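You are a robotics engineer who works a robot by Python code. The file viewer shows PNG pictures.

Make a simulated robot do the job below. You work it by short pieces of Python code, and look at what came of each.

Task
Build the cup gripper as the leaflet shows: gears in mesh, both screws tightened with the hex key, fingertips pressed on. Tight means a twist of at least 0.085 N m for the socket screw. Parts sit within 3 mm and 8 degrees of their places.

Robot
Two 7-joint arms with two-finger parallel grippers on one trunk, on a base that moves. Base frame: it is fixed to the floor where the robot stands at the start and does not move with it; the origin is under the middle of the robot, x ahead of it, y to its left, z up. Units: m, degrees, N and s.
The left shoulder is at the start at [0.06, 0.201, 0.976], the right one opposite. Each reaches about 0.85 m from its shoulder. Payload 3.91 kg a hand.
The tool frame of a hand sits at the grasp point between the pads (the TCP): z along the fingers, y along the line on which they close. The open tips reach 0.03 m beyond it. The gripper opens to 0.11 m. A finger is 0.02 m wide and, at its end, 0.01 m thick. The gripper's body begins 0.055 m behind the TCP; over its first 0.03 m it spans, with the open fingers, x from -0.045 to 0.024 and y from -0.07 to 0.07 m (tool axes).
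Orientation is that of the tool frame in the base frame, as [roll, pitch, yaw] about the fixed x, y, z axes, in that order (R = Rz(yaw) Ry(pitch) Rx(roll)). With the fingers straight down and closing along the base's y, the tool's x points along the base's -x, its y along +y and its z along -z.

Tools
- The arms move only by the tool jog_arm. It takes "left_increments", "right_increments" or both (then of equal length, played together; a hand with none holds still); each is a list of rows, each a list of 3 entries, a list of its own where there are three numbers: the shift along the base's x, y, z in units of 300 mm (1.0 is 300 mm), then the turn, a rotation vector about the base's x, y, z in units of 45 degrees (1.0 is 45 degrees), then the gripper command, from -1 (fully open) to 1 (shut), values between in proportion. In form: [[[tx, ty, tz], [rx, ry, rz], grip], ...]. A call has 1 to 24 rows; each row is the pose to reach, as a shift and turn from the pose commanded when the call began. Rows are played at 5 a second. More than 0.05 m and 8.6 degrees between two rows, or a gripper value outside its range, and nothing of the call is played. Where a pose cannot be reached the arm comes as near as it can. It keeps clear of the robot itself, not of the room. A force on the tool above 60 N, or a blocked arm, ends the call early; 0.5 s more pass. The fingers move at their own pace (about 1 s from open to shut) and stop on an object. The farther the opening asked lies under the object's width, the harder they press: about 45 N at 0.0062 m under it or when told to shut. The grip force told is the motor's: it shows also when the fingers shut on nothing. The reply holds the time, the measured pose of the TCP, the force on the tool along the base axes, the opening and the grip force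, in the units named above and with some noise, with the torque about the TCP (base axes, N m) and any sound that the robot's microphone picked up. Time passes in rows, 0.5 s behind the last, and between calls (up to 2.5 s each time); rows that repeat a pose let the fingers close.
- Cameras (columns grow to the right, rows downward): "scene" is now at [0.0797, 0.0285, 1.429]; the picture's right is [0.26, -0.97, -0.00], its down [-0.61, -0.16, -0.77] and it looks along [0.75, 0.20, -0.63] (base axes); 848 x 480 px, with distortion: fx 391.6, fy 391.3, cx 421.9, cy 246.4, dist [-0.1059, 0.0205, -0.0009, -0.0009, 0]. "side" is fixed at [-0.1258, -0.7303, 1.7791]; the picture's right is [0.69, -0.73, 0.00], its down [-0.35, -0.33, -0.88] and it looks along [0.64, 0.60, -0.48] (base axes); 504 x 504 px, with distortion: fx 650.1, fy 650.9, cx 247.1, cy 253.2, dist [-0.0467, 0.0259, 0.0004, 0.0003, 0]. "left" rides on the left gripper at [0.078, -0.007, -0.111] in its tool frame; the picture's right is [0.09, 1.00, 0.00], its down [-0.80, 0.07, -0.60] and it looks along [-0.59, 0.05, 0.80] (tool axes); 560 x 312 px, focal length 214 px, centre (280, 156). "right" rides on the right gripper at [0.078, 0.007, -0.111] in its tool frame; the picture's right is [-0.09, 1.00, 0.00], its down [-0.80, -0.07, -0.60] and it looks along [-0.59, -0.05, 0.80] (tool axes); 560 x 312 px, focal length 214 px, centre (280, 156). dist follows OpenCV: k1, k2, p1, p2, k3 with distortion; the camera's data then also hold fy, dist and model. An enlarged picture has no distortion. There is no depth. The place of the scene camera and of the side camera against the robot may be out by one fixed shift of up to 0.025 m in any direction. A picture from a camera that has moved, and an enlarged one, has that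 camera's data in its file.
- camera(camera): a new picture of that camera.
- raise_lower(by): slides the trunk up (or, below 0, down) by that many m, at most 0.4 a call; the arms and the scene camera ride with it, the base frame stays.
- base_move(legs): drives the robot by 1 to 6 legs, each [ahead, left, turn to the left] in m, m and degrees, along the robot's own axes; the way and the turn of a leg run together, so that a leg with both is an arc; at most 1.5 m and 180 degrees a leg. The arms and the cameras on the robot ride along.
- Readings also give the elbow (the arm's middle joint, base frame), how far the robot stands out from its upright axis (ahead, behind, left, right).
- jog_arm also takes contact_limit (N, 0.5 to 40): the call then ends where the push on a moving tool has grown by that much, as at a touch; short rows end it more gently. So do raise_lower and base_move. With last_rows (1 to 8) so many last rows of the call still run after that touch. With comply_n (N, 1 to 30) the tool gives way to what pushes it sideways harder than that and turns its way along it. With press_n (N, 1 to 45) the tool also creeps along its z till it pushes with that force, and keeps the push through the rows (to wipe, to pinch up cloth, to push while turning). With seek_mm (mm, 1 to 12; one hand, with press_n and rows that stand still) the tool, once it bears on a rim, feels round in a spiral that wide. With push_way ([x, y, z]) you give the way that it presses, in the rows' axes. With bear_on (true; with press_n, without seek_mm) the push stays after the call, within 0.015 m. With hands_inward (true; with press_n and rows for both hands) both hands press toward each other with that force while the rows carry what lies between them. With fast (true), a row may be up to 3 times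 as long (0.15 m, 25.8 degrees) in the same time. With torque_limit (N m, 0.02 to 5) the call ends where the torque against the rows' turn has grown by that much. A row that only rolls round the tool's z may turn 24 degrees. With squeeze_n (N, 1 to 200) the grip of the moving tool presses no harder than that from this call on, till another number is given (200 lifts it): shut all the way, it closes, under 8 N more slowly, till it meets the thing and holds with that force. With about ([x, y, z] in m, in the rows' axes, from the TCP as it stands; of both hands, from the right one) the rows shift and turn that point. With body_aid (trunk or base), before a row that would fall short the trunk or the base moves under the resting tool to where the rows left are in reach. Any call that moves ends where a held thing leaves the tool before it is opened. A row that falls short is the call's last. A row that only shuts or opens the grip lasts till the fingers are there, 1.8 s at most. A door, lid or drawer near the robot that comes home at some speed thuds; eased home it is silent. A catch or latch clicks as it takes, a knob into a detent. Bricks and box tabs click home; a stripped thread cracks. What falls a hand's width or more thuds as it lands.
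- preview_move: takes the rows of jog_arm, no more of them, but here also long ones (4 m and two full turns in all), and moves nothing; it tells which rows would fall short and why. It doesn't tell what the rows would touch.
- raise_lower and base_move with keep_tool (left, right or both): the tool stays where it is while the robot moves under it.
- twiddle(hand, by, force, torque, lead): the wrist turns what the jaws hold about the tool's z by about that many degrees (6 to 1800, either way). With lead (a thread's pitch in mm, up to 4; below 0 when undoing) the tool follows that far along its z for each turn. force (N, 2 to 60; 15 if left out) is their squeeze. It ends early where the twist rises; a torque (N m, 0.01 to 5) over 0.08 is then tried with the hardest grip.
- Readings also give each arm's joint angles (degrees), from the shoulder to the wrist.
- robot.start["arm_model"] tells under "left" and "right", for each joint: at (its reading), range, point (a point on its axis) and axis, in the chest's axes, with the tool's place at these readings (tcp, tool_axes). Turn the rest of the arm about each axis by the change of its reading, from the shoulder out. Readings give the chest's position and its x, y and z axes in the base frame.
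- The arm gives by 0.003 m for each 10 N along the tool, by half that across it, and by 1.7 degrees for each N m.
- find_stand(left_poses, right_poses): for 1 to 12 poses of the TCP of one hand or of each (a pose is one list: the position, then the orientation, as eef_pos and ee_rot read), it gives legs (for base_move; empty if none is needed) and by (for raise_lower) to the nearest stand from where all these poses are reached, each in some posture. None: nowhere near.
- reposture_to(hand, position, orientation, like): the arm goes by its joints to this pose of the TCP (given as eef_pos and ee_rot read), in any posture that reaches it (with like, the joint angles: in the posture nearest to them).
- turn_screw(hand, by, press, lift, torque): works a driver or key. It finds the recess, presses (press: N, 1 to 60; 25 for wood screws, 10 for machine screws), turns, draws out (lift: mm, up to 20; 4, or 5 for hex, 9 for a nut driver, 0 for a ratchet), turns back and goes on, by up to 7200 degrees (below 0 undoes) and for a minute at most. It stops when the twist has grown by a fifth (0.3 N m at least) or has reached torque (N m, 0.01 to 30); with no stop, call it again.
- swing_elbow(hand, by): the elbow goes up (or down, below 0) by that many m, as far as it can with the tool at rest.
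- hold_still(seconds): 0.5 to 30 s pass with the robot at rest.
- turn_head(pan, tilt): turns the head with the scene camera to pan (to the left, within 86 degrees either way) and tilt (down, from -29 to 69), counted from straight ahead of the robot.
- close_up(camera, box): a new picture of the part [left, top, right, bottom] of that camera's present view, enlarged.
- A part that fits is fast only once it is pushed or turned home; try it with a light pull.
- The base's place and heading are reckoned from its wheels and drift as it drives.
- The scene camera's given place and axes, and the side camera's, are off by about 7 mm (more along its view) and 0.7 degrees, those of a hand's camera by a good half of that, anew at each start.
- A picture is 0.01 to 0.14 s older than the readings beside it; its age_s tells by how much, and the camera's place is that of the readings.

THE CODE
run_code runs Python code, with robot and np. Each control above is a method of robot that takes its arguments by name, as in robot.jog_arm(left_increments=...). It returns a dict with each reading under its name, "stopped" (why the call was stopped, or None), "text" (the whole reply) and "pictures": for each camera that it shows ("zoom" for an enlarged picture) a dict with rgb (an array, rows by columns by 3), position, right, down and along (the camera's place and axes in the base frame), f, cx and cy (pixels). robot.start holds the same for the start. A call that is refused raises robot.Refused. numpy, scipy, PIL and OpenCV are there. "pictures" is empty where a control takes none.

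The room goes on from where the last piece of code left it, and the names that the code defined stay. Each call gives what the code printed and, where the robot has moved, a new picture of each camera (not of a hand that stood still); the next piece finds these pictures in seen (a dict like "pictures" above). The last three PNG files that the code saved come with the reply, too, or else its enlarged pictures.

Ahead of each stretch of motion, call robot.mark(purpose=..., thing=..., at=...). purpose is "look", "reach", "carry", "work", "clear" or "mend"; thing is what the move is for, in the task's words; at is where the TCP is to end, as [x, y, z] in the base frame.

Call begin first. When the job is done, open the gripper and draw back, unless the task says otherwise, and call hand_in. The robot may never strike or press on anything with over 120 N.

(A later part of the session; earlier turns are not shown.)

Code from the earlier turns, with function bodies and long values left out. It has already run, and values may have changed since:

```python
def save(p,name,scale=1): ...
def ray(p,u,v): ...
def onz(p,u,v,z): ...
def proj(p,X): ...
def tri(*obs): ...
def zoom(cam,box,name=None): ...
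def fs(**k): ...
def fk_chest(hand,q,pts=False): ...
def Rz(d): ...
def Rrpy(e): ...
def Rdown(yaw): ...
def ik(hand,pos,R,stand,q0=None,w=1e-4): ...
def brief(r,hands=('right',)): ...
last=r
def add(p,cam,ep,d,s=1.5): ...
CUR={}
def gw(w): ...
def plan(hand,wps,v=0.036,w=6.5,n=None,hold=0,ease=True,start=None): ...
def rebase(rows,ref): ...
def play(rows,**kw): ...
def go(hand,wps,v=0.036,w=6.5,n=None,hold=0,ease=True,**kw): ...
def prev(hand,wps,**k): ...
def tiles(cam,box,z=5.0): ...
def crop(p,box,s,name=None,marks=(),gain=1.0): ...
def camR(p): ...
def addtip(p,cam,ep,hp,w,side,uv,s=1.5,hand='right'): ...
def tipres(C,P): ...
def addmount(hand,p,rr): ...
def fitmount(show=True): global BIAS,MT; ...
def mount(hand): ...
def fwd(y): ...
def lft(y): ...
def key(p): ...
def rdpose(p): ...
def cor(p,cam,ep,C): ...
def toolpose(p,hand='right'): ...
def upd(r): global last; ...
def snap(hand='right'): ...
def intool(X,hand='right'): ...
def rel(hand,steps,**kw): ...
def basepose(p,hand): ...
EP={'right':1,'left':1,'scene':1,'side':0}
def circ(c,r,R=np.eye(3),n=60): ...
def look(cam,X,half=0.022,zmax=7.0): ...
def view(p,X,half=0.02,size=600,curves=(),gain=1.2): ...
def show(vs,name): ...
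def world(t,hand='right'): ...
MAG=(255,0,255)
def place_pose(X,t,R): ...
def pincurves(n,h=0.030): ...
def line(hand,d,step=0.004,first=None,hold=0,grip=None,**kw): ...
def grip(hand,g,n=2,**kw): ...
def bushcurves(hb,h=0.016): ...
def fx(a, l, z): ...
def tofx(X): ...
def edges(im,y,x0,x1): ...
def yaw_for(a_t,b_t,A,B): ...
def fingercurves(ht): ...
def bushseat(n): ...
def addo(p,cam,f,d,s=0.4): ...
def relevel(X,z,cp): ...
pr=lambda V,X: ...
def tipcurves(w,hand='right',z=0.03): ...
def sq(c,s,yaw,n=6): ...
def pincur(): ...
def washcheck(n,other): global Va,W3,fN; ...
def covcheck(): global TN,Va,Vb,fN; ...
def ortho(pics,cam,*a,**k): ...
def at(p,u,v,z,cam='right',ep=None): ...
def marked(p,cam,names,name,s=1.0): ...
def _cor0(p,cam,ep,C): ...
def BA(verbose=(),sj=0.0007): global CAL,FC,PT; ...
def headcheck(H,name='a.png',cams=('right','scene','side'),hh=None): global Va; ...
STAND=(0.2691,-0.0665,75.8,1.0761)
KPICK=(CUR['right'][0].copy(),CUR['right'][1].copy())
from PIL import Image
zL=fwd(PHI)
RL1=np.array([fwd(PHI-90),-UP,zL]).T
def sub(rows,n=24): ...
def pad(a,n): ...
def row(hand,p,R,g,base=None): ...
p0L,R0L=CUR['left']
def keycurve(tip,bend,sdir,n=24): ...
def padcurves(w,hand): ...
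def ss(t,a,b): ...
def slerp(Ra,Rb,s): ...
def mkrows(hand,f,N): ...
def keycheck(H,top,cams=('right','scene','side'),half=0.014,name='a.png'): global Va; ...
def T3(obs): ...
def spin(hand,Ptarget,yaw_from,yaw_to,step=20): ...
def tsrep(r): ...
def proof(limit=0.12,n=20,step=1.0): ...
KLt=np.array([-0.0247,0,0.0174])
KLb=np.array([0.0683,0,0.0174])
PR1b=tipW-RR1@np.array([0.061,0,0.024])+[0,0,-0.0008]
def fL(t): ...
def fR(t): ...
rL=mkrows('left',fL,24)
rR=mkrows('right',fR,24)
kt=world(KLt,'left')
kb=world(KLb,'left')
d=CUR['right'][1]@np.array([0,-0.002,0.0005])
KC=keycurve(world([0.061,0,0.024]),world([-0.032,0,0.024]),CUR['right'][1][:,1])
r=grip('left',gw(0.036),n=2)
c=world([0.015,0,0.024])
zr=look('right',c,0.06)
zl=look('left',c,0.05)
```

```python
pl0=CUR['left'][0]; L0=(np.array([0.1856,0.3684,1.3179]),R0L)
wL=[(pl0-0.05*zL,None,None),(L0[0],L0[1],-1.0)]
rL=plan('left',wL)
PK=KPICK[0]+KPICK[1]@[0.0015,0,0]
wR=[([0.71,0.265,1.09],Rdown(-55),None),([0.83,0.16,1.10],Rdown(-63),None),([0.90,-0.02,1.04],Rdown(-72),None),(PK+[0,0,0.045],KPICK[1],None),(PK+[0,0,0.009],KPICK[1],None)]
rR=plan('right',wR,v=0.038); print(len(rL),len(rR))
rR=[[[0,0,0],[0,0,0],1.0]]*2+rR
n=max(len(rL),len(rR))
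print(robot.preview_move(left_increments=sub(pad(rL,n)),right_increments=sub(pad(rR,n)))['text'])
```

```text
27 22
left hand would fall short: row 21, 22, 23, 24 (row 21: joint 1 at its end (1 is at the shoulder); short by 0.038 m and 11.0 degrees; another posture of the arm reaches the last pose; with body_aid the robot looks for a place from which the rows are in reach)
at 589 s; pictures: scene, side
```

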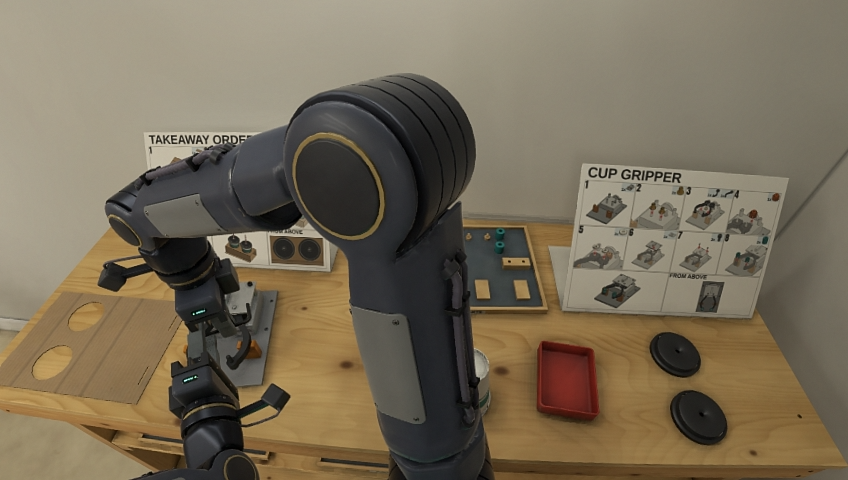

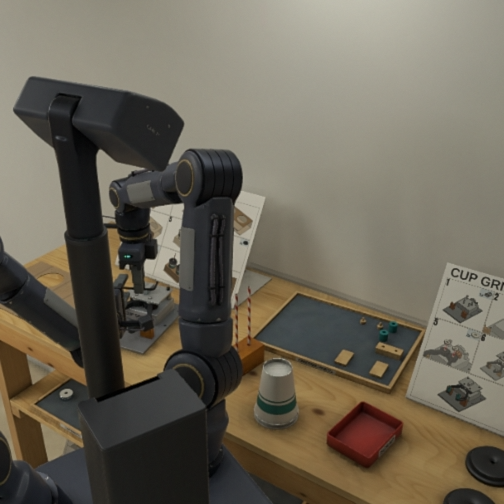

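```python
for P,s in (([0.33,0.36,1.16],0.55),([0.33,0.38,1.13],0.5),([0.35,0.38,1.12],0.4)):
    Rm=slerp(RL1,R0L,s)
    wL=[(pl0-0.05*zL,None,None),(P,Rm,-1.0)]
    rL=plan('left',wL); n=max(len(rL),len(rR))
    q,e,Pk=ik('left',P,Rm,STAND,last['left_joint angles'])
    print(P,len(rL),q.round(0),Rm[:,2].round(2),robot.preview_move(left_increments=sub(pad(rL,n)),right_increments=sub(pad(rR,n)))['text'])
```

```text
[0.33, 0.36, 1.16] 16 [-19.   6.   5. 109.   6.  39.  34.] [ 0.62  0.24 -0.75] every row is in reach
[0.33, 0.38, 1.13] 14 [ -9.   9.   9. 113.  15.  29.  24.] [ 0.66  0.28 -0.7 ] every row is in reach
[0.35, 0.38, 1.12] 12 [ 16.  12.  38. 119.  21.  13.  20.] [ 0.74  0.35 -0.57] every row is in reach
at 589 s; pictures: scene, side
```

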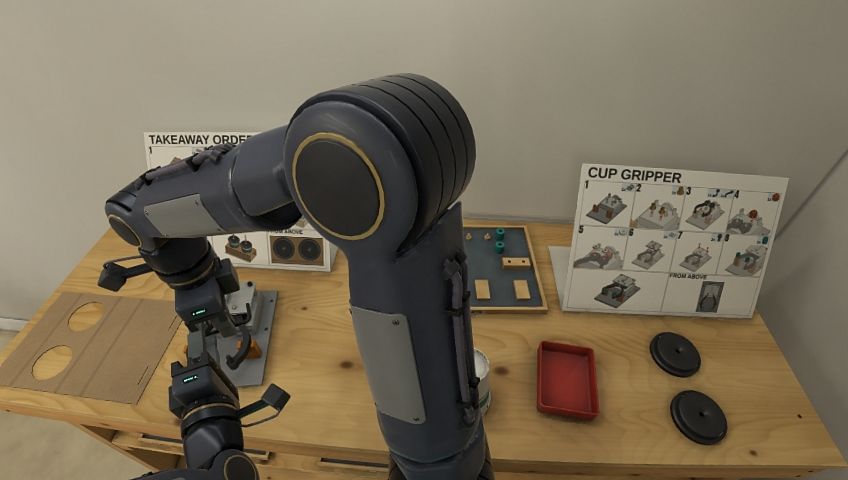

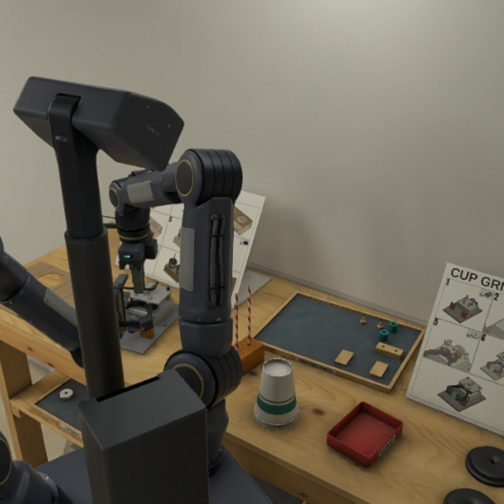

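```python
P=[0.33,0.36,1.16]; Rm=slerp(RL1,R0L,0.55)
rL=plan('left',[(pl0-0.05*zL,None,None),(P,Rm,-1.0)])
robot.mark(purpose='carry',thing='hex key',at=(PK+[0,0,0.002]).tolist())
r=play({'right':rR,'left':rL}); brief(r,('right','left'))
pR=snap('right')
KC=keycurve(world([0.059,0,0.0255]),world([-0.033,0,0.0255]),CUR['right'][1][:,1])
KCd=KC-[0,0,KC[0,2]-0.8795]
c=world([0.015,0,0.03])
show([view(look(cam,c,0.06),c,0.06,660,[(KC,(0,255,255)),(KCd,MAG)],gain=1.5) for cam in('right','scene','side')],'a.png')
```

```text
>> left joints allow a turn about the tool's z of: [270.0, -130.0] | right joints allow a turn about the tool's z of: [150.0, -250.0]
t=595.6 stopped=None
 right pos [ 0.9011 -0.1244  0.9115] rot [179.8, -0.3, 102.0] F [0.3, -0.7, 0.5] M [-0.01, 0.02, 0.02] w 0.0044 gf 45.4
   q [47.4, 24.4, -48.2, 97.1, 24.9, 47.8, 50.0]
 left pos [0.3297 0.3601 1.1618] rot [-139.3, 10.5, -81.0] F [-0.1, 0.9, 0.8] M [-0.03, -0.02, -0.05] w 0.1090 gf 0.0
   q [46.4, 27.6, 89.8, 108.5, -40.3, 47.9, 73.1]
tool [ 0.9018 -0.1244  0.912 ] [179.9   -0.3  101.88] off mm [ 0.7 -0.   0.5]
at 596 s; pictures: scene, right, left, side, a.png
```

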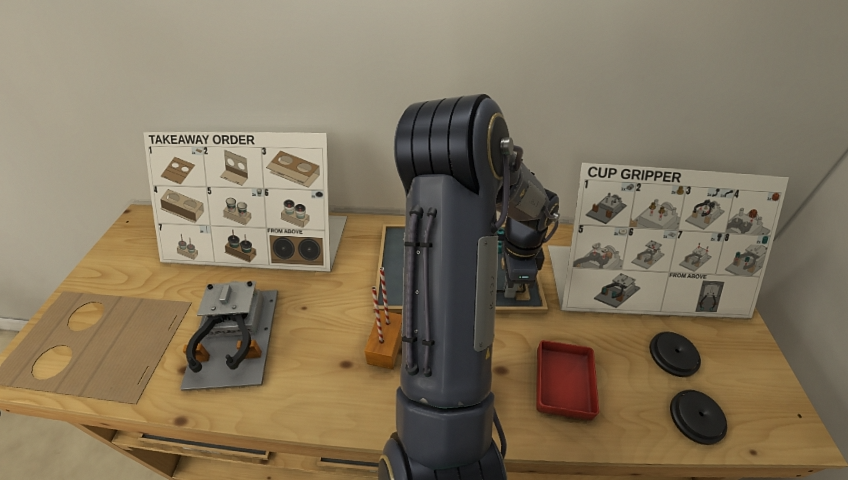

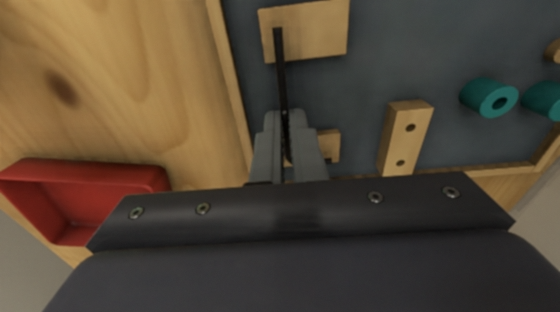

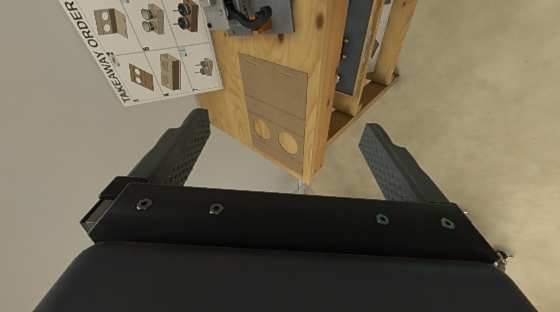

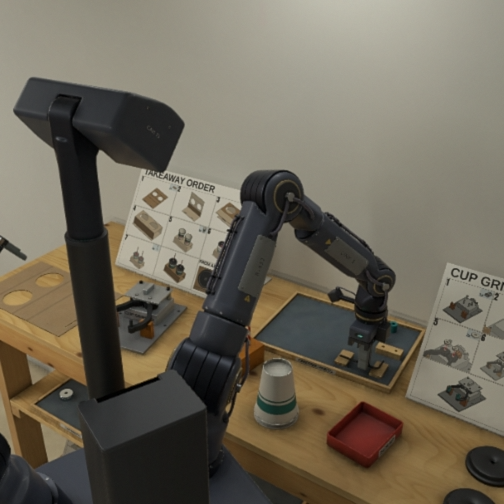

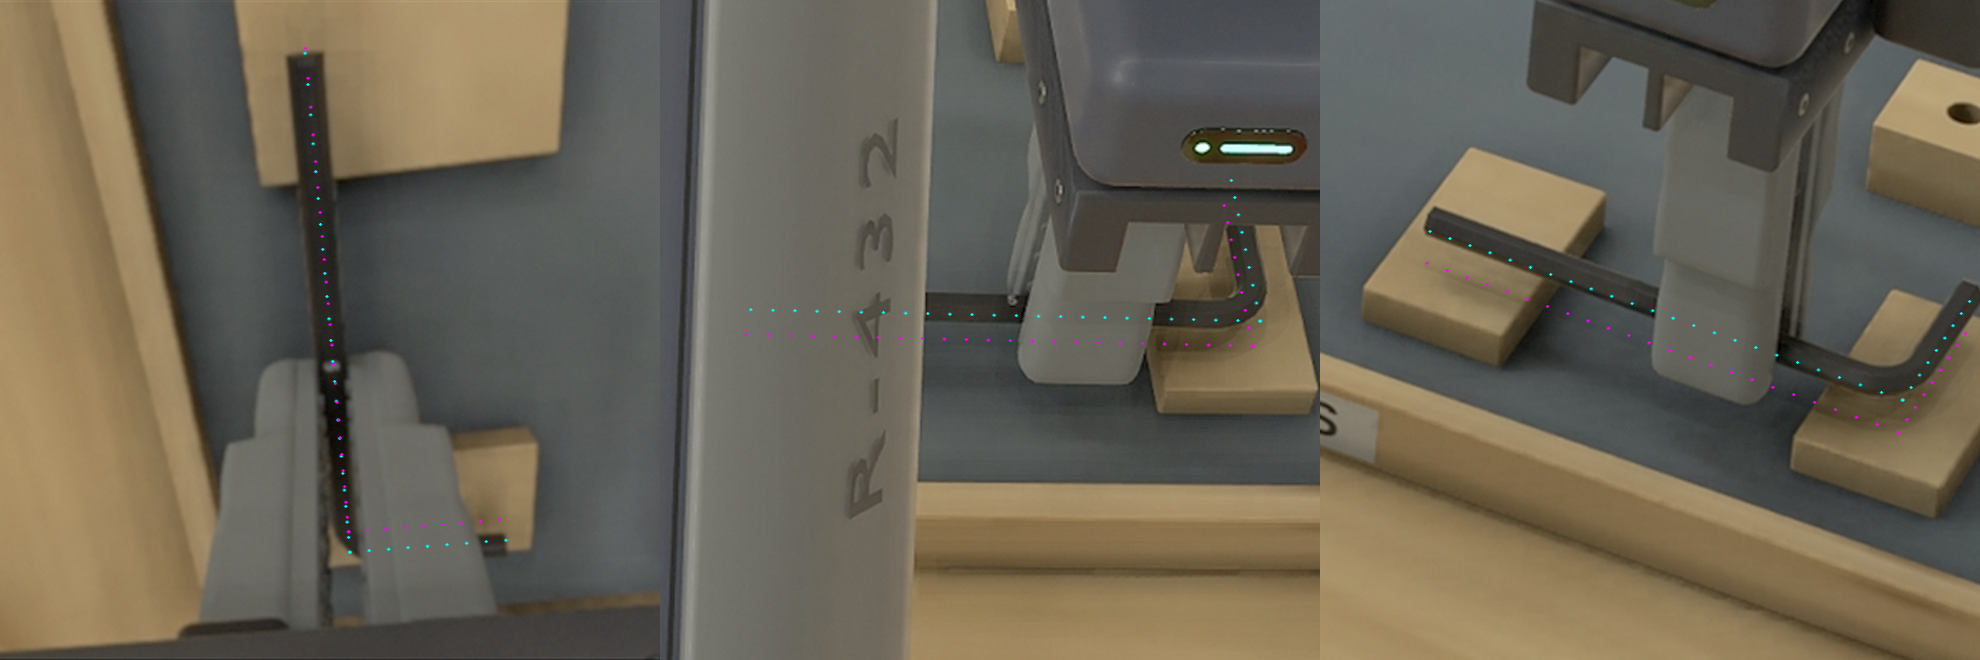

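```python
r=line('right',[0,0,-0.0095],step=0.0024,contact_limit=2.5)
```

```text
>> right joints allow a turn about the tool's z of: [150.0, -270.0] | stopped in row 4 (right hand): the force on the tool changed by as much as was asked; the commanded pose now lies on the row's line, as far along as the tool got
t=597.2 stopped=stopped in row 4 (right hand): the force on the tool changed by as much as was asked; the commanded pose now lies on the row's line, as far along as the tool got
 right pos [ 0.9025 -0.1226  0.9044] rot [179.8, -0.3, 102.0] F [0.3, 0.4, 0.4] M [0.02, -0.02, 0.02] w 0.0044 gf 44.6
   q [48.3, 25.4, -47.4, 97.3, 25.9, 46.8, 49.3]
at 597 s; pictures: scene, right, side
```

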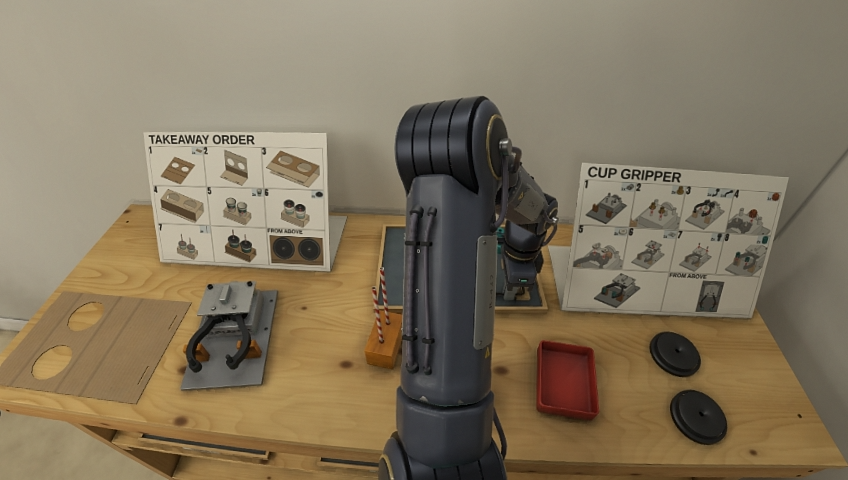

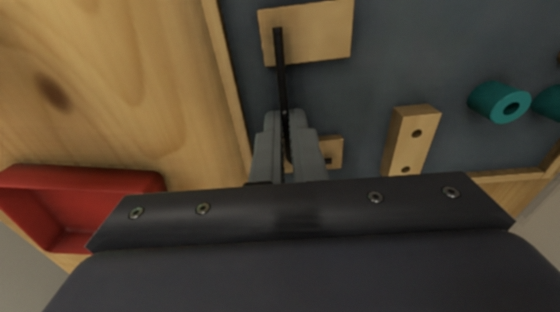

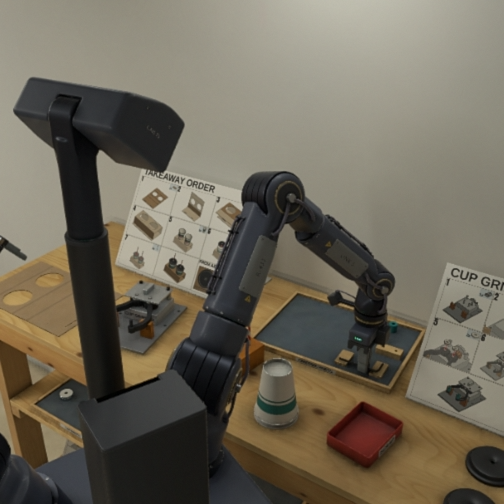

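```python
pR=snap('right')
z1=zoom('scene',[700,225,790,276]); z2=zoom('scene',[575,268,665,319]); z3=zoom('scene',[668,272,758,323])
pc=fx(-0.110,0,0.925)
z4=look('scene',pc,0.05)
Image.fromarray(np.vstack([np.hstack([z1['rgb'],z2['rgb']]),np.hstack([z3['rgb'],z4['rgb']])])).save('a.png')
t1=np.array(PT['teal1']); t2=np.array(PT['teal2']); print(t1,t2)
vs=[]
for t in (t2,t1):
    c=np.r_[t[:2],0.881]
    vs.append(view(look('right',c,0.025),c,0.025,600,[circ(np.r_[t[:2],0.891],0.011),circ(np.r_[t[:2],0.891],0.004,n=20),(circ(np.r_[t[:2],0.8697],0.011),MAG)],gain=1.5))
show(vs,'b.png')
```

```text
tool [ 0.9019 -0.1238  0.9044] [179.81  -0.28 102.02] off mm [-0.6 -1.2 -0. ]
[ 1.0801 -0.0883  0.8908] [ 1.0341 -0.0912  0.8908]
at 597 s; pictures: a.png, b.png
```

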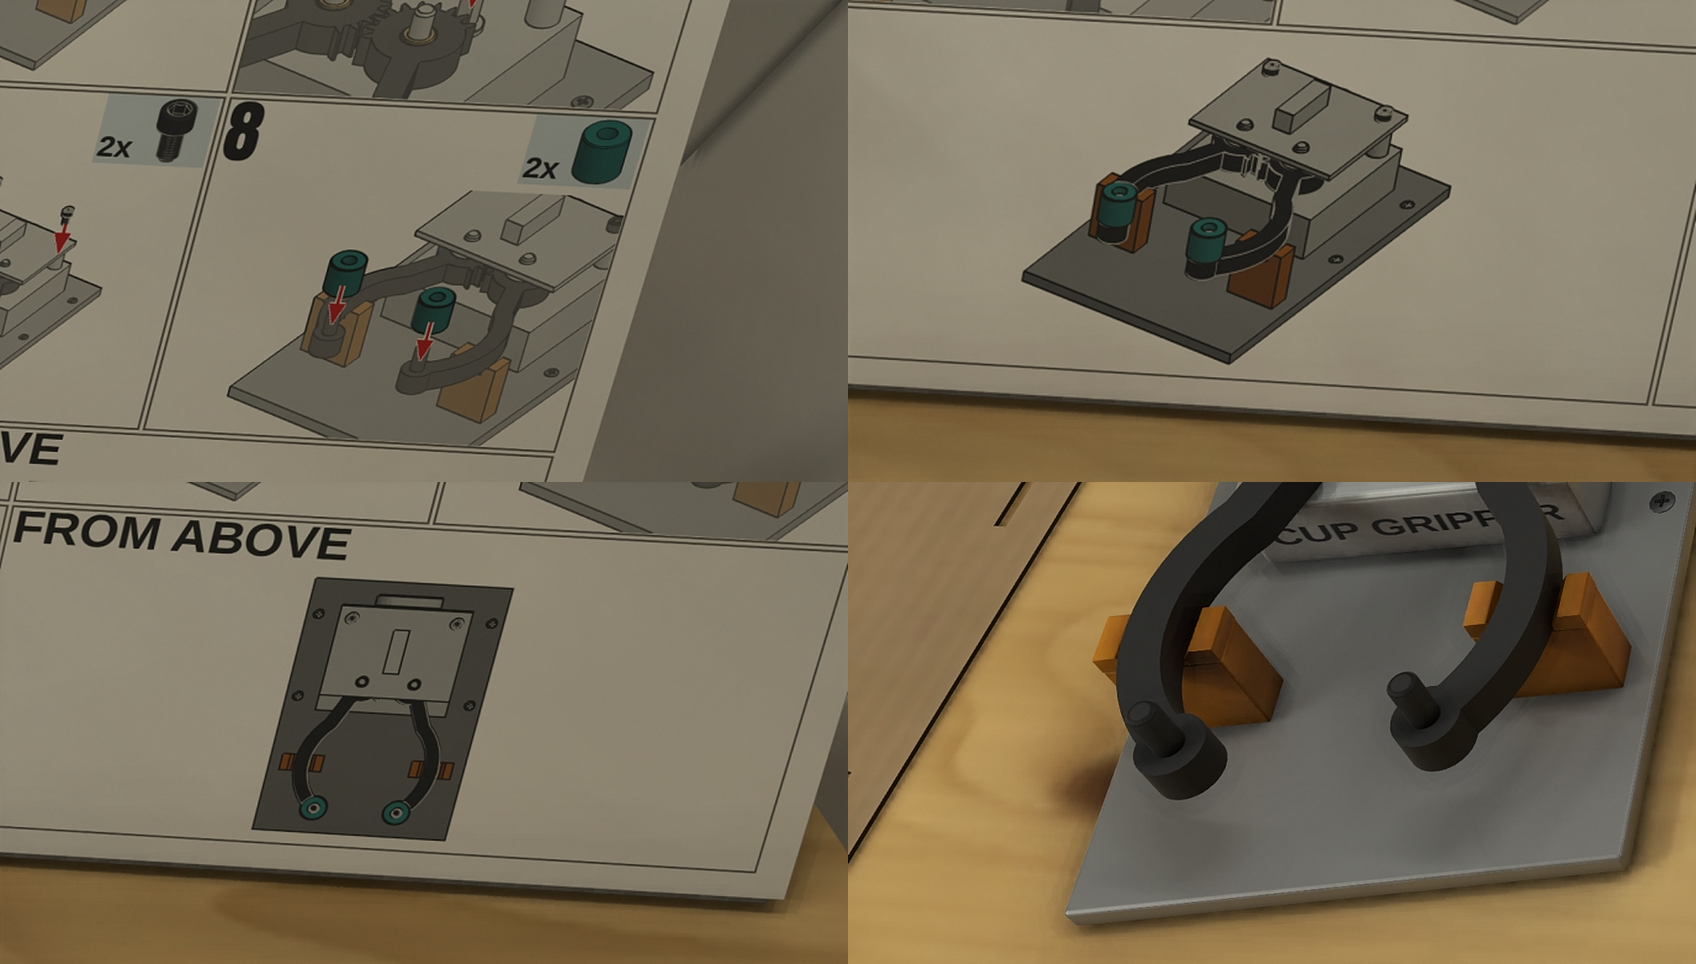

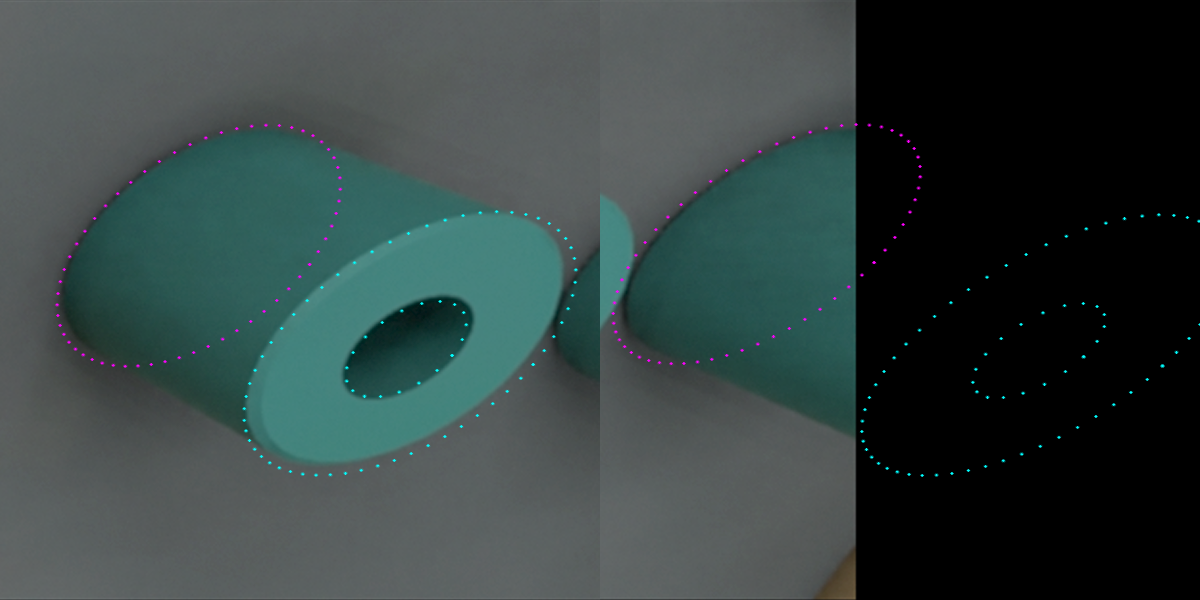

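```python
PIN={'L':fx(-0.110,0.035,0.935),'R':fx(-0.110,-0.0335,0.935)}
snap('left')
VP={}
for k in 'LR':
    c=PIN[k]-[0,0,0.008]
    VP[k]=[view(look(cam,c,0.022),c,0.02,600,[circ(PIN[k],0.004,n=16),(circ(np.r_[PIN[k][:2],0.9186],0.0105,n=30),MAG)],gain=2.2) for cam in('scene','side','left')]
Image.fromarray(np.vstack([np.hstack([v['draw'] for v in VP[k]]) for k in 'LR'])).save('a.png')
print(PIN)
```

```text
tool [0.3289 0.3592 1.1613] [-139.47   10.49  -81.09] off mm [-0.8 -0.9 -0.5]
{'L': array([0.5869, 0.3972, 0.935 ]), 'R': array([0.6097, 0.3327, 0.935 ])}
at 597 s; pictures: a.png
```

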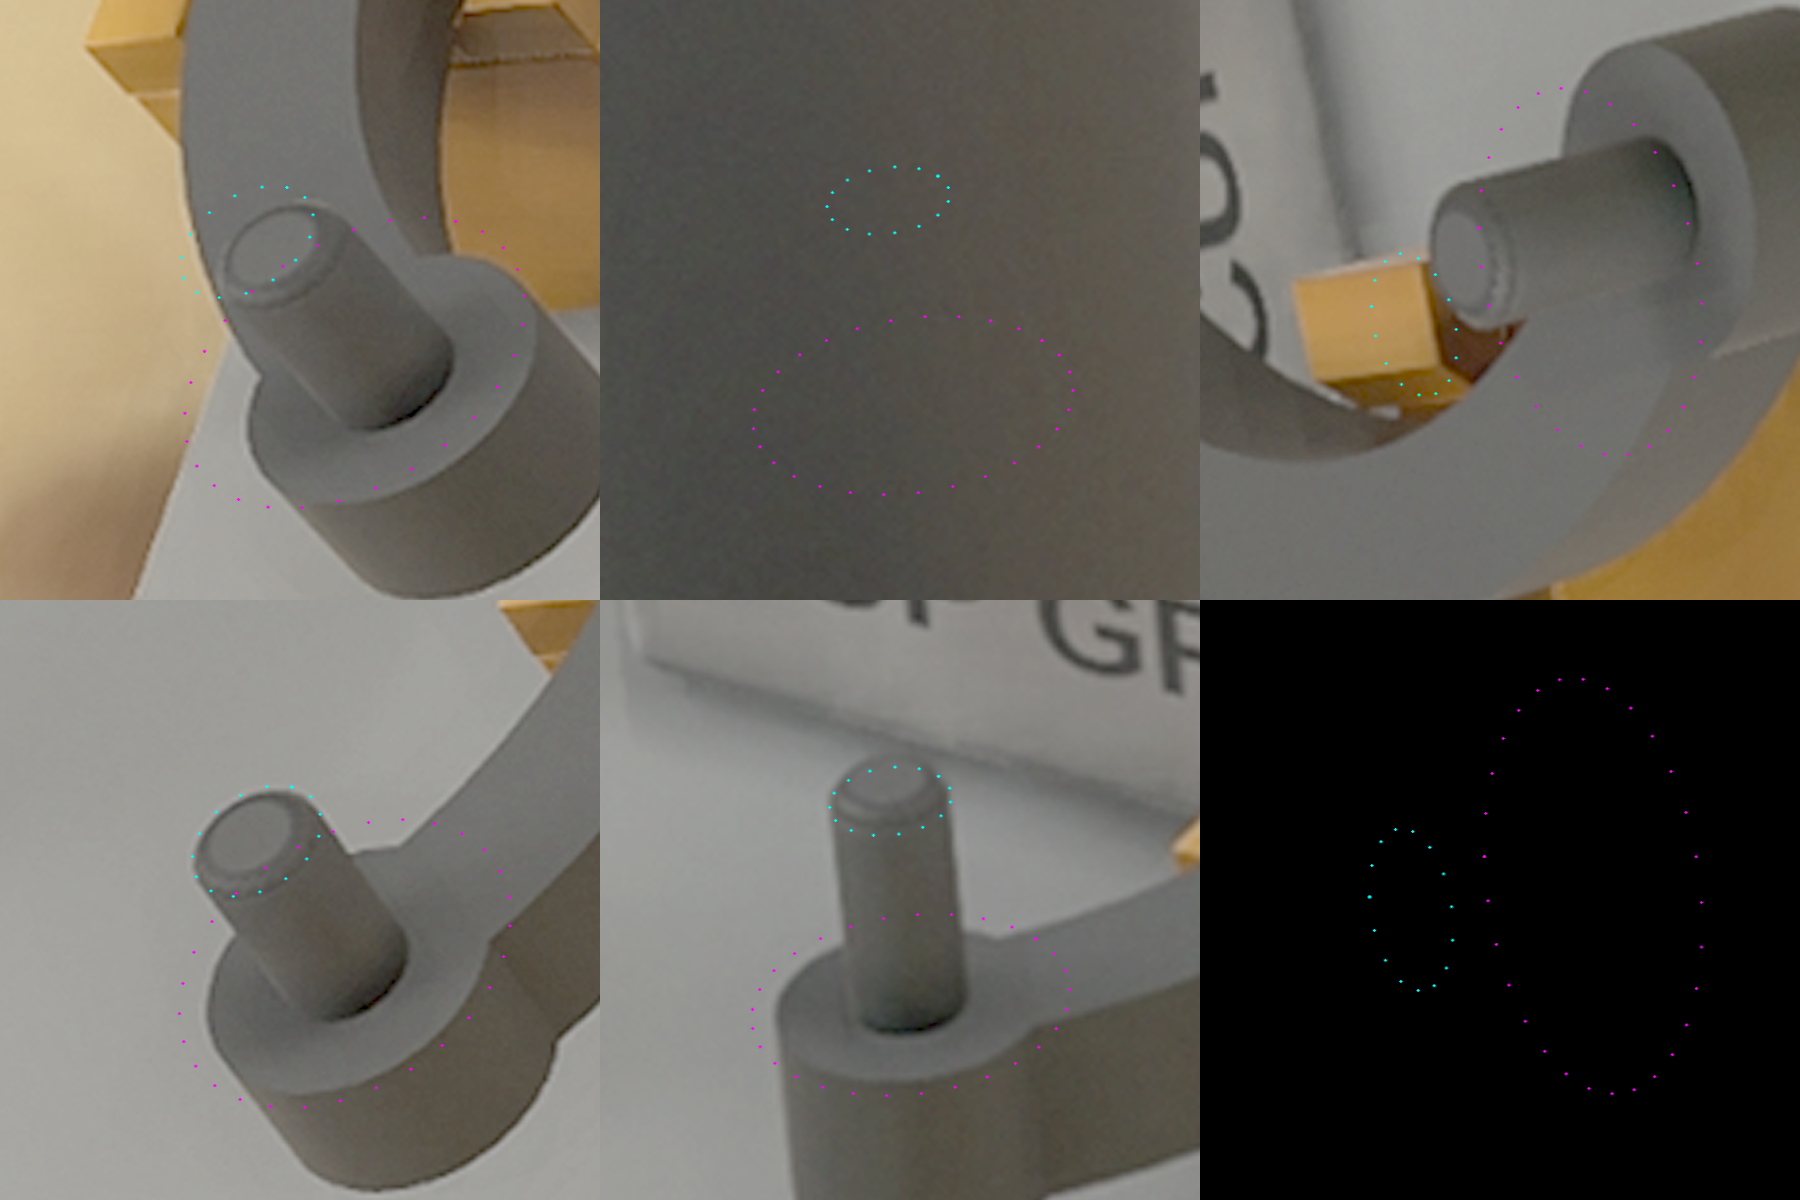

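```python
Q=[cor(v,c,EP[c],CAL) for v,c in zip(VP['R'],('scene','side'))]
XR,e=tri((Q[0],251,238),(Q[1],289,183)); print(XR,e)
BR,e=tri((Q[0],350,375),(Q[1],306,404)); print('boss',BR,e)
XL=at(VP['L'][0],277,250,XR[2],'scene'); print(XL)
BL=at(VP['L'][0],392,379,BR[2],'scene'); print('boss',BL)
print({k:np.round(v,4) for k,v in PT.items() if np.size(v)==3 and v[0]>0.95})
z=look('side',(t1+t2)/2,0.06); z2=look('scene',(t1+t2)/2,0.06)
Image.fromarray(z['rgb']).save('a.png')
```

```text
[0.6088 0.3314 0.9374] [0.0001, 0.0001]
boss [0.6082 0.3308 0.9203] [0.0001, 0.0001]
[0.5859 0.393  0.9374]
boss [0.5857 0.3927 0.9203]
{'bush1': array([ 1.0733, -0.0345,  0.8868]), 'bush2': array([ 1.0872, -0.1307,  0.8868]), 'fAhole': array([1.0379, 0.1166, 0.8829]), 'hBL': array([1.0025, 0.0268, 0.8724]), 'hBR': array([ 1.0166, -0.0107,  0.8724]), 'hFR': array([ 0.9739, -0.0479,  0.8724]), 'pinion': array([1.0594, 0.0068, 0.8875]), 'scr1': array([ 0.991 , -0.1169,  0.8904]), 'scr2': array([ 0.9978, -0.148 ,  0.8906]), 'teal1': array([ 1.0801, -0.0883,  0.8908]), 'teal2': array([ 1.0341, -0.0912,  0.8908]), 'wash1': array([ 0.9861, -0.0844,  0.8739]), 'wash2': array([ 1.0245, -0.1379,  0.8736])}
at 597 s; pictures: a.png
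```

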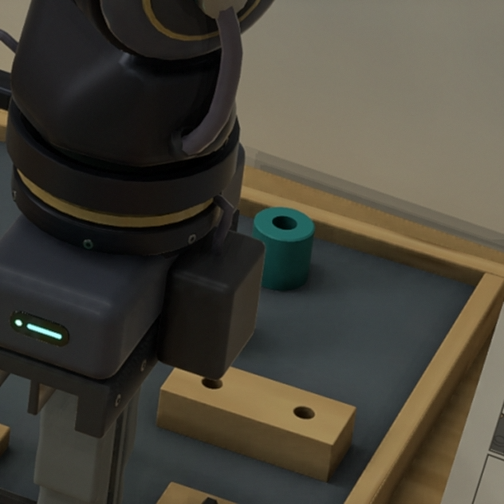

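```python
PIN={'L':XL.copy(),'R':XR.copy()}; ZB=0.9202
robot.mark(purpose='clear',thing='hex key',at=(CUR['right'][0]+[0,0,0.03]).tolist())
r=grip('right',gw(0.02),n=1)
p0=CUR['right'][0]; RT=Rdown(15); PG=np.r_[t2[:2]+[0,0.0003],0.8697+0.0065+0.03]
robot.mark(purpose='reach',thing='teal fingertip',at=PG.tolist())
R0=CUR['right'][1]
def fR(t):
    xy=p0[:2]+(PG[:2]-p0[:2])*ss(t,3,17)
    z=p0[2]+(0.955-p0[2])*ss(t,0,7)+(PG[2]-0.955)*ss(t,14,22)
    return np.r_[xy,z],slerp(R0,RT,ss(t,2.5,17.5)),gw(0.02+0.022*ss(t,4,12))
rR=mkrows('right',fR,22)
pv=robot.preview_move(right_increments=rR)['text']; print(pv)
if pv.startswith('every'):
    r=play({'right':rR}); brief(r)
    pR=snap('right')
    c=np.r_[t2[:2],0.883]
    cur=[circ(np.r_[t2[:2],0.891],0.0106),circ(np.r_[t2[:2],0.891],0.0042,n=20),(circ(np.r_[t2[:2],0.8697],0.0106),MAG)]+padcurves(0.042,'right')
    show([view(look(cam,c,0.035),c,0.035,700,cur,gain=1.5) for cam in('right','side')],'a.png'); print(intool(c))
```

```text
>> right joints allow a turn about the tool's z of: [150.0, -270.0]
t=597.9 stopped=None
 right pos [ 0.9027 -0.1231  0.9045] rot [179.9, -0.3, 102.0] F [-0.1, 0.1, 0.4] M [0.01, -0.02, 0.02] w 0.0199 gf 0.1
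   q [48.3, 25.4, -47.5, 97.2, 25.8, 46.9, 49.3]
right max step 0.013 8.27
every row is in reach
  >> right joints allow a turn about the tool's z of: [220.0, -160.0]
t=602.7 stopped=None
 right pos [ 1.0333 -0.0902  0.904 ] rot [-179.8, -0.1, -164.9] F [-0.2, 0.1, 0.0] M [-0.01, -0.02, 0.0] w 0.0415 gf 0.0
   q [64.0, 38.9, -26.5, 62.1, 15.4, 62.2, -26.3]
tool [ 1.0334 -0.0905  0.9048] [-179.89    0.09 -165.03] off mm [ 0.1 -0.3  0.8]
[-0.0005 -0.0008  0.0218]
at 603 s; pictures: scene, right, side, a.png
```

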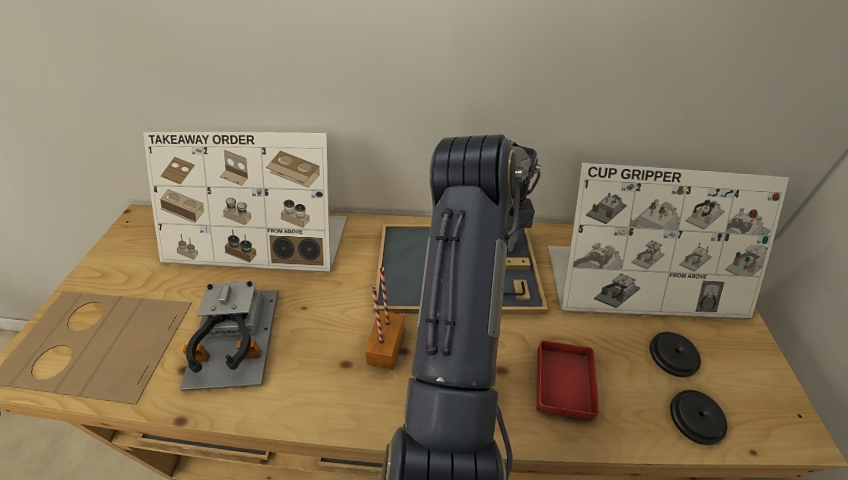

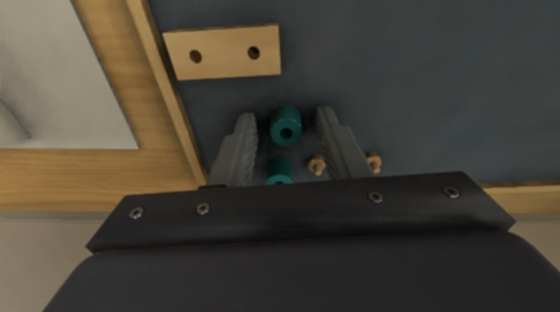

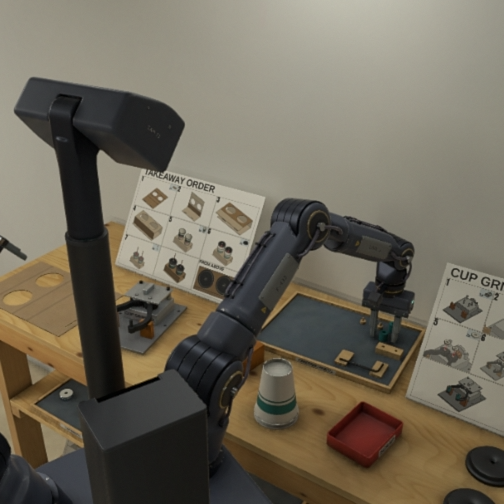

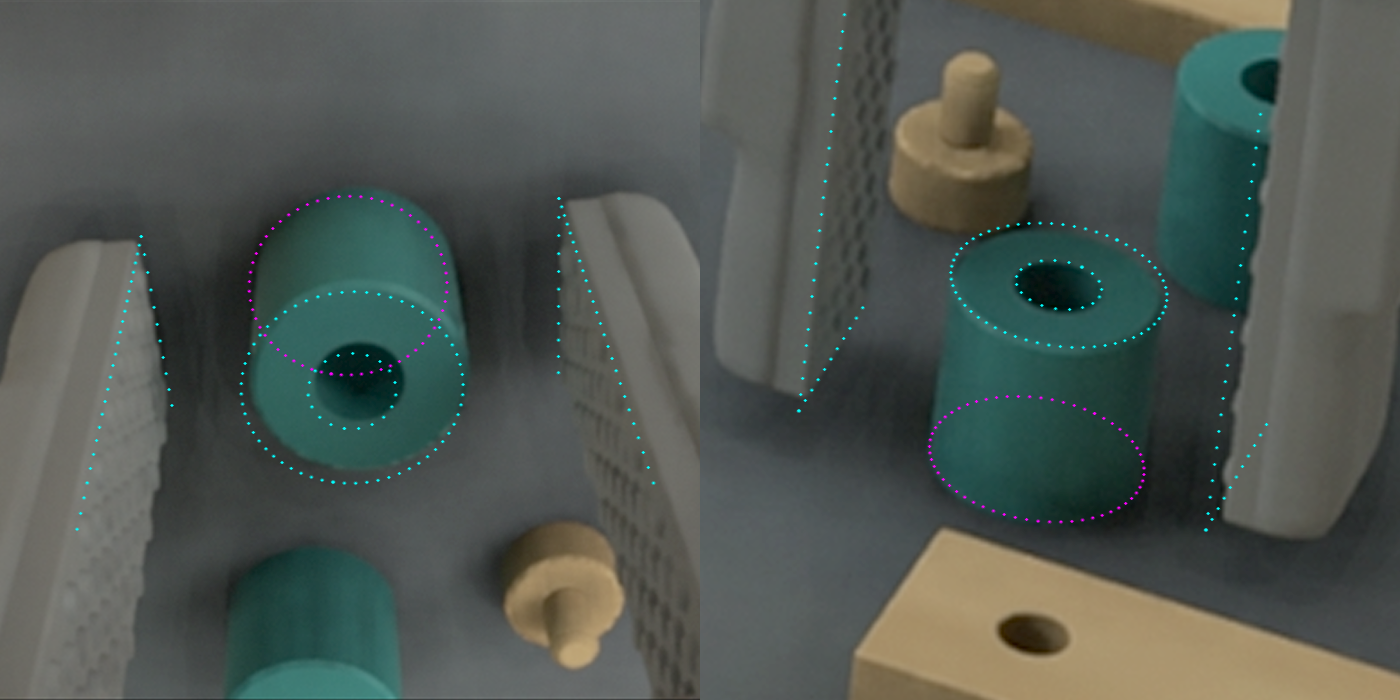

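```python
cc=np.array([1.074,-0.072,0.882])
vr=view(look('right',cc,0.04),cc,0.04,800,[circ(np.r_[t1[:2],0.8905],0.0106),(circ(np.r_[t1[:2],0.8697],0.0106),MAG)],gain=1.5)
vs_=view(look('side',cc,0.04),cc,0.04,800,[circ(np.r_[t1[:2],0.8905],0.0106)],gain=1.5)
show([vr,vs_],'a.png')
r=grip('right',1,n=2,squeeze_n=200)
pR=snap('right')
c=world([0,0,0.022]); vg=view(look('right',c,0.025),c,0.025,700,[],gain=1.6); show([vg],'b.png')
```

```text
>> right joints allow a turn about the tool's z of: [220.0, -160.0]
t=603.9 stopped=None
 right pos [ 1.0334 -0.0904  0.9042] rot [-179.8, -0.2, -164.9] F [-0.3, -0.4, 0.3] M [-0.02, -0.01, -0.01] w 0.0198 gf 45.1
   q [64.0, 39.0, -26.6, 61.9, 15.3, 62.5, -26.2]
tool [ 1.0336 -0.0908  0.9048] [-179.8    -0.23 -165.03] off mm [ 0.2 -0.4  0.6]
at 604 s; pictures: scene, right, side, a.png, b.png
```

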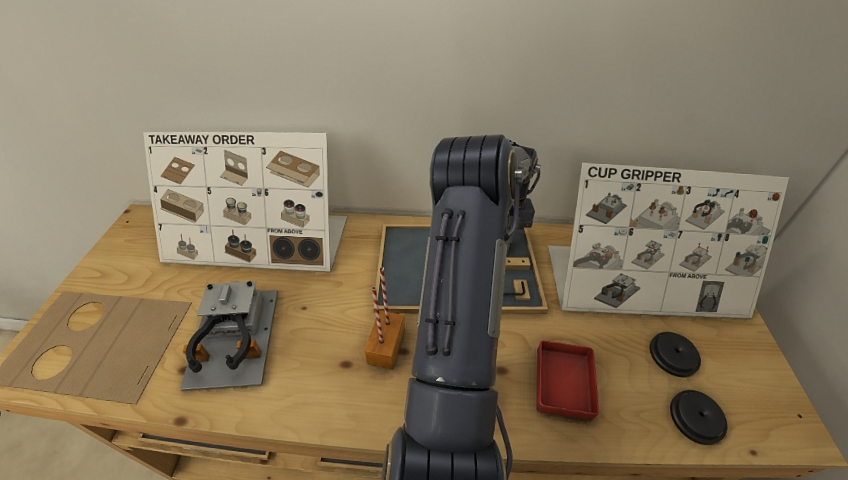

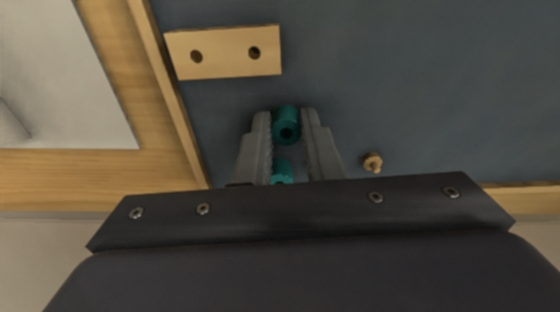

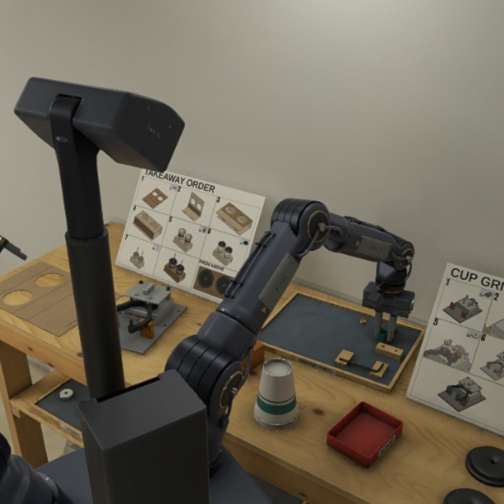

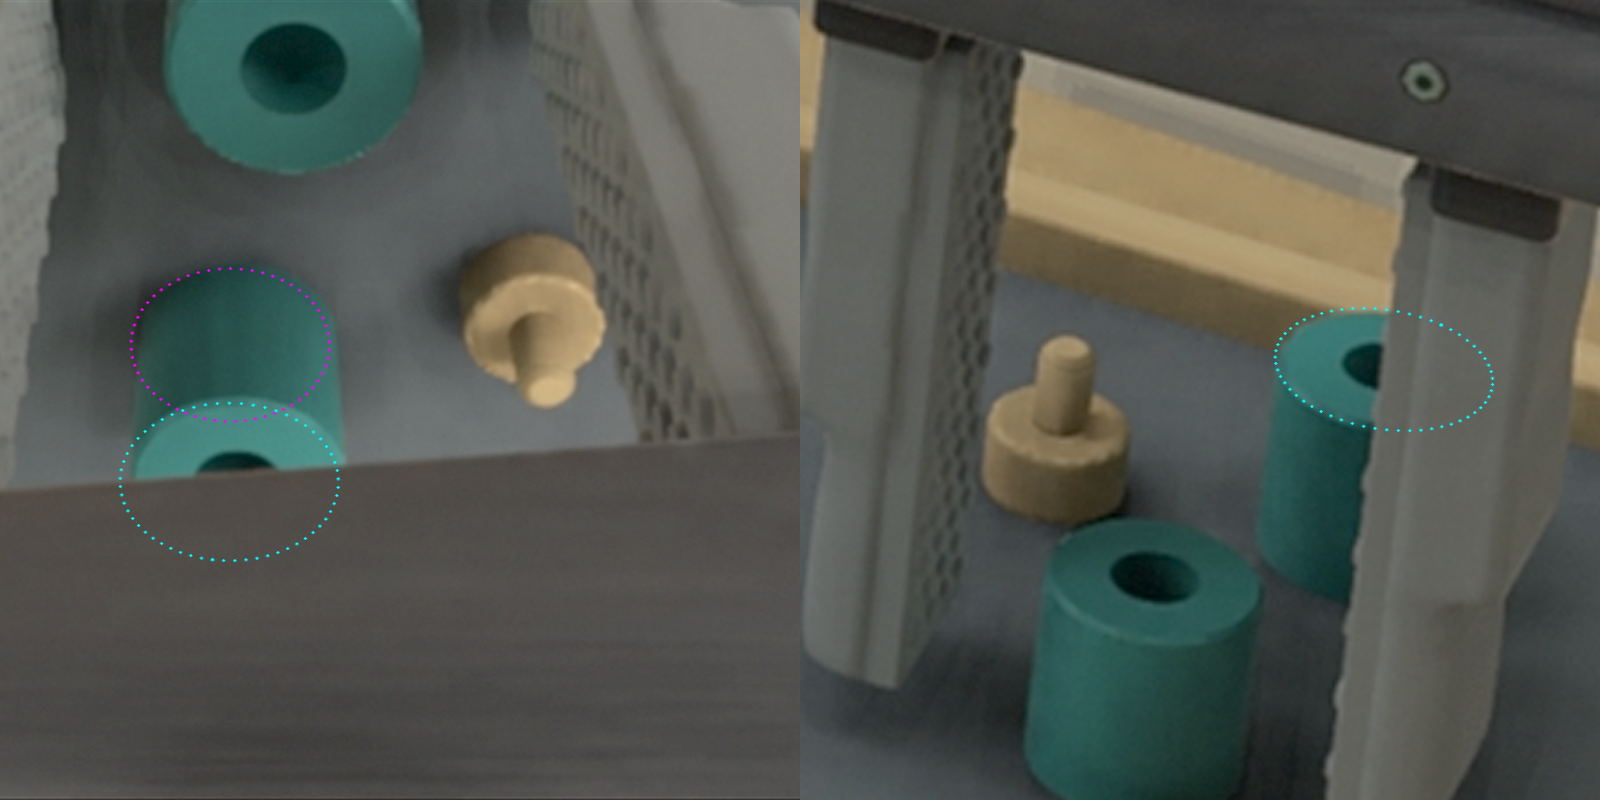

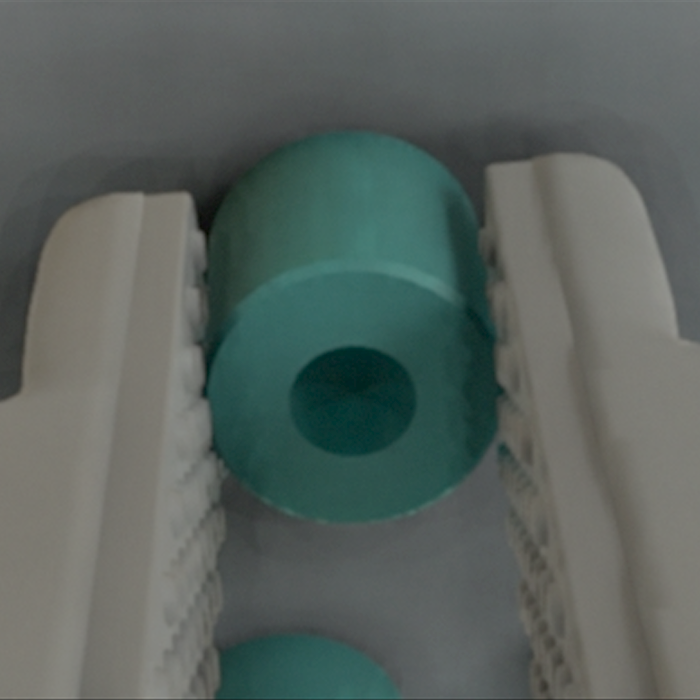

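```python
c=world([0.0005,0,0.0142])
def stack(cam,c,half,n=6,size=700,gain=1.0):
    vs=[view(look(cam,c,half),c,half,size,[],gain=1.0) for i in range(n)]
    im=np.mean([v['draw'].astype(float) for v in vs],0); v=vs[0]
    lo,hi=np.percentile(im,0.5),np.percentile(im,99)
    v['draw']=(255*np.clip((im-lo)/(hi-lo),0,1)**(1/gain)).astype(np.uint8); return v
a=stack('right',c,0.008,gain=1.3); b=stack('side',np.r_[t1[:2],0.8905],0.012,gain=1.3)
z=zoom('scene',[690,296,726,316]); z2=zoom('scene',[590,285,626,305]); z3=zoom('scene',[745,232,781,252])
show([a,b],'a.png')
Image.fromarray(np.hstack([z['rgb'],z2['rgb'],z3['rgb']])).point(lambda x:min(255,int(255*(x/255)**0.7))).resize((1908,360),Image.LANCZOS).save('b.png')
print(tri((cor(vr,'right',2,CAL),547,385),(cor(vs_,'side',0,CAL),267,348)))
print(tri((cor(vr,'right',2,CAL),534,328),(cor(vs_,'side',0,CAL),259,420)))
print(at(vr,236,343,0.8697),at(vr,238,476,0.8905))
```

```text
(array([ 1.0666, -0.06  ,  0.8863]), [0.0006, 0.0006])
(array([ 1.0666, -0.0601,  0.8776]), [0.0006, 0.0006])
[ 1.0795 -0.0877  0.8697] [ 1.0789 -0.0876  0.8905]
at 604 s; pictures: a.png, b.png
```

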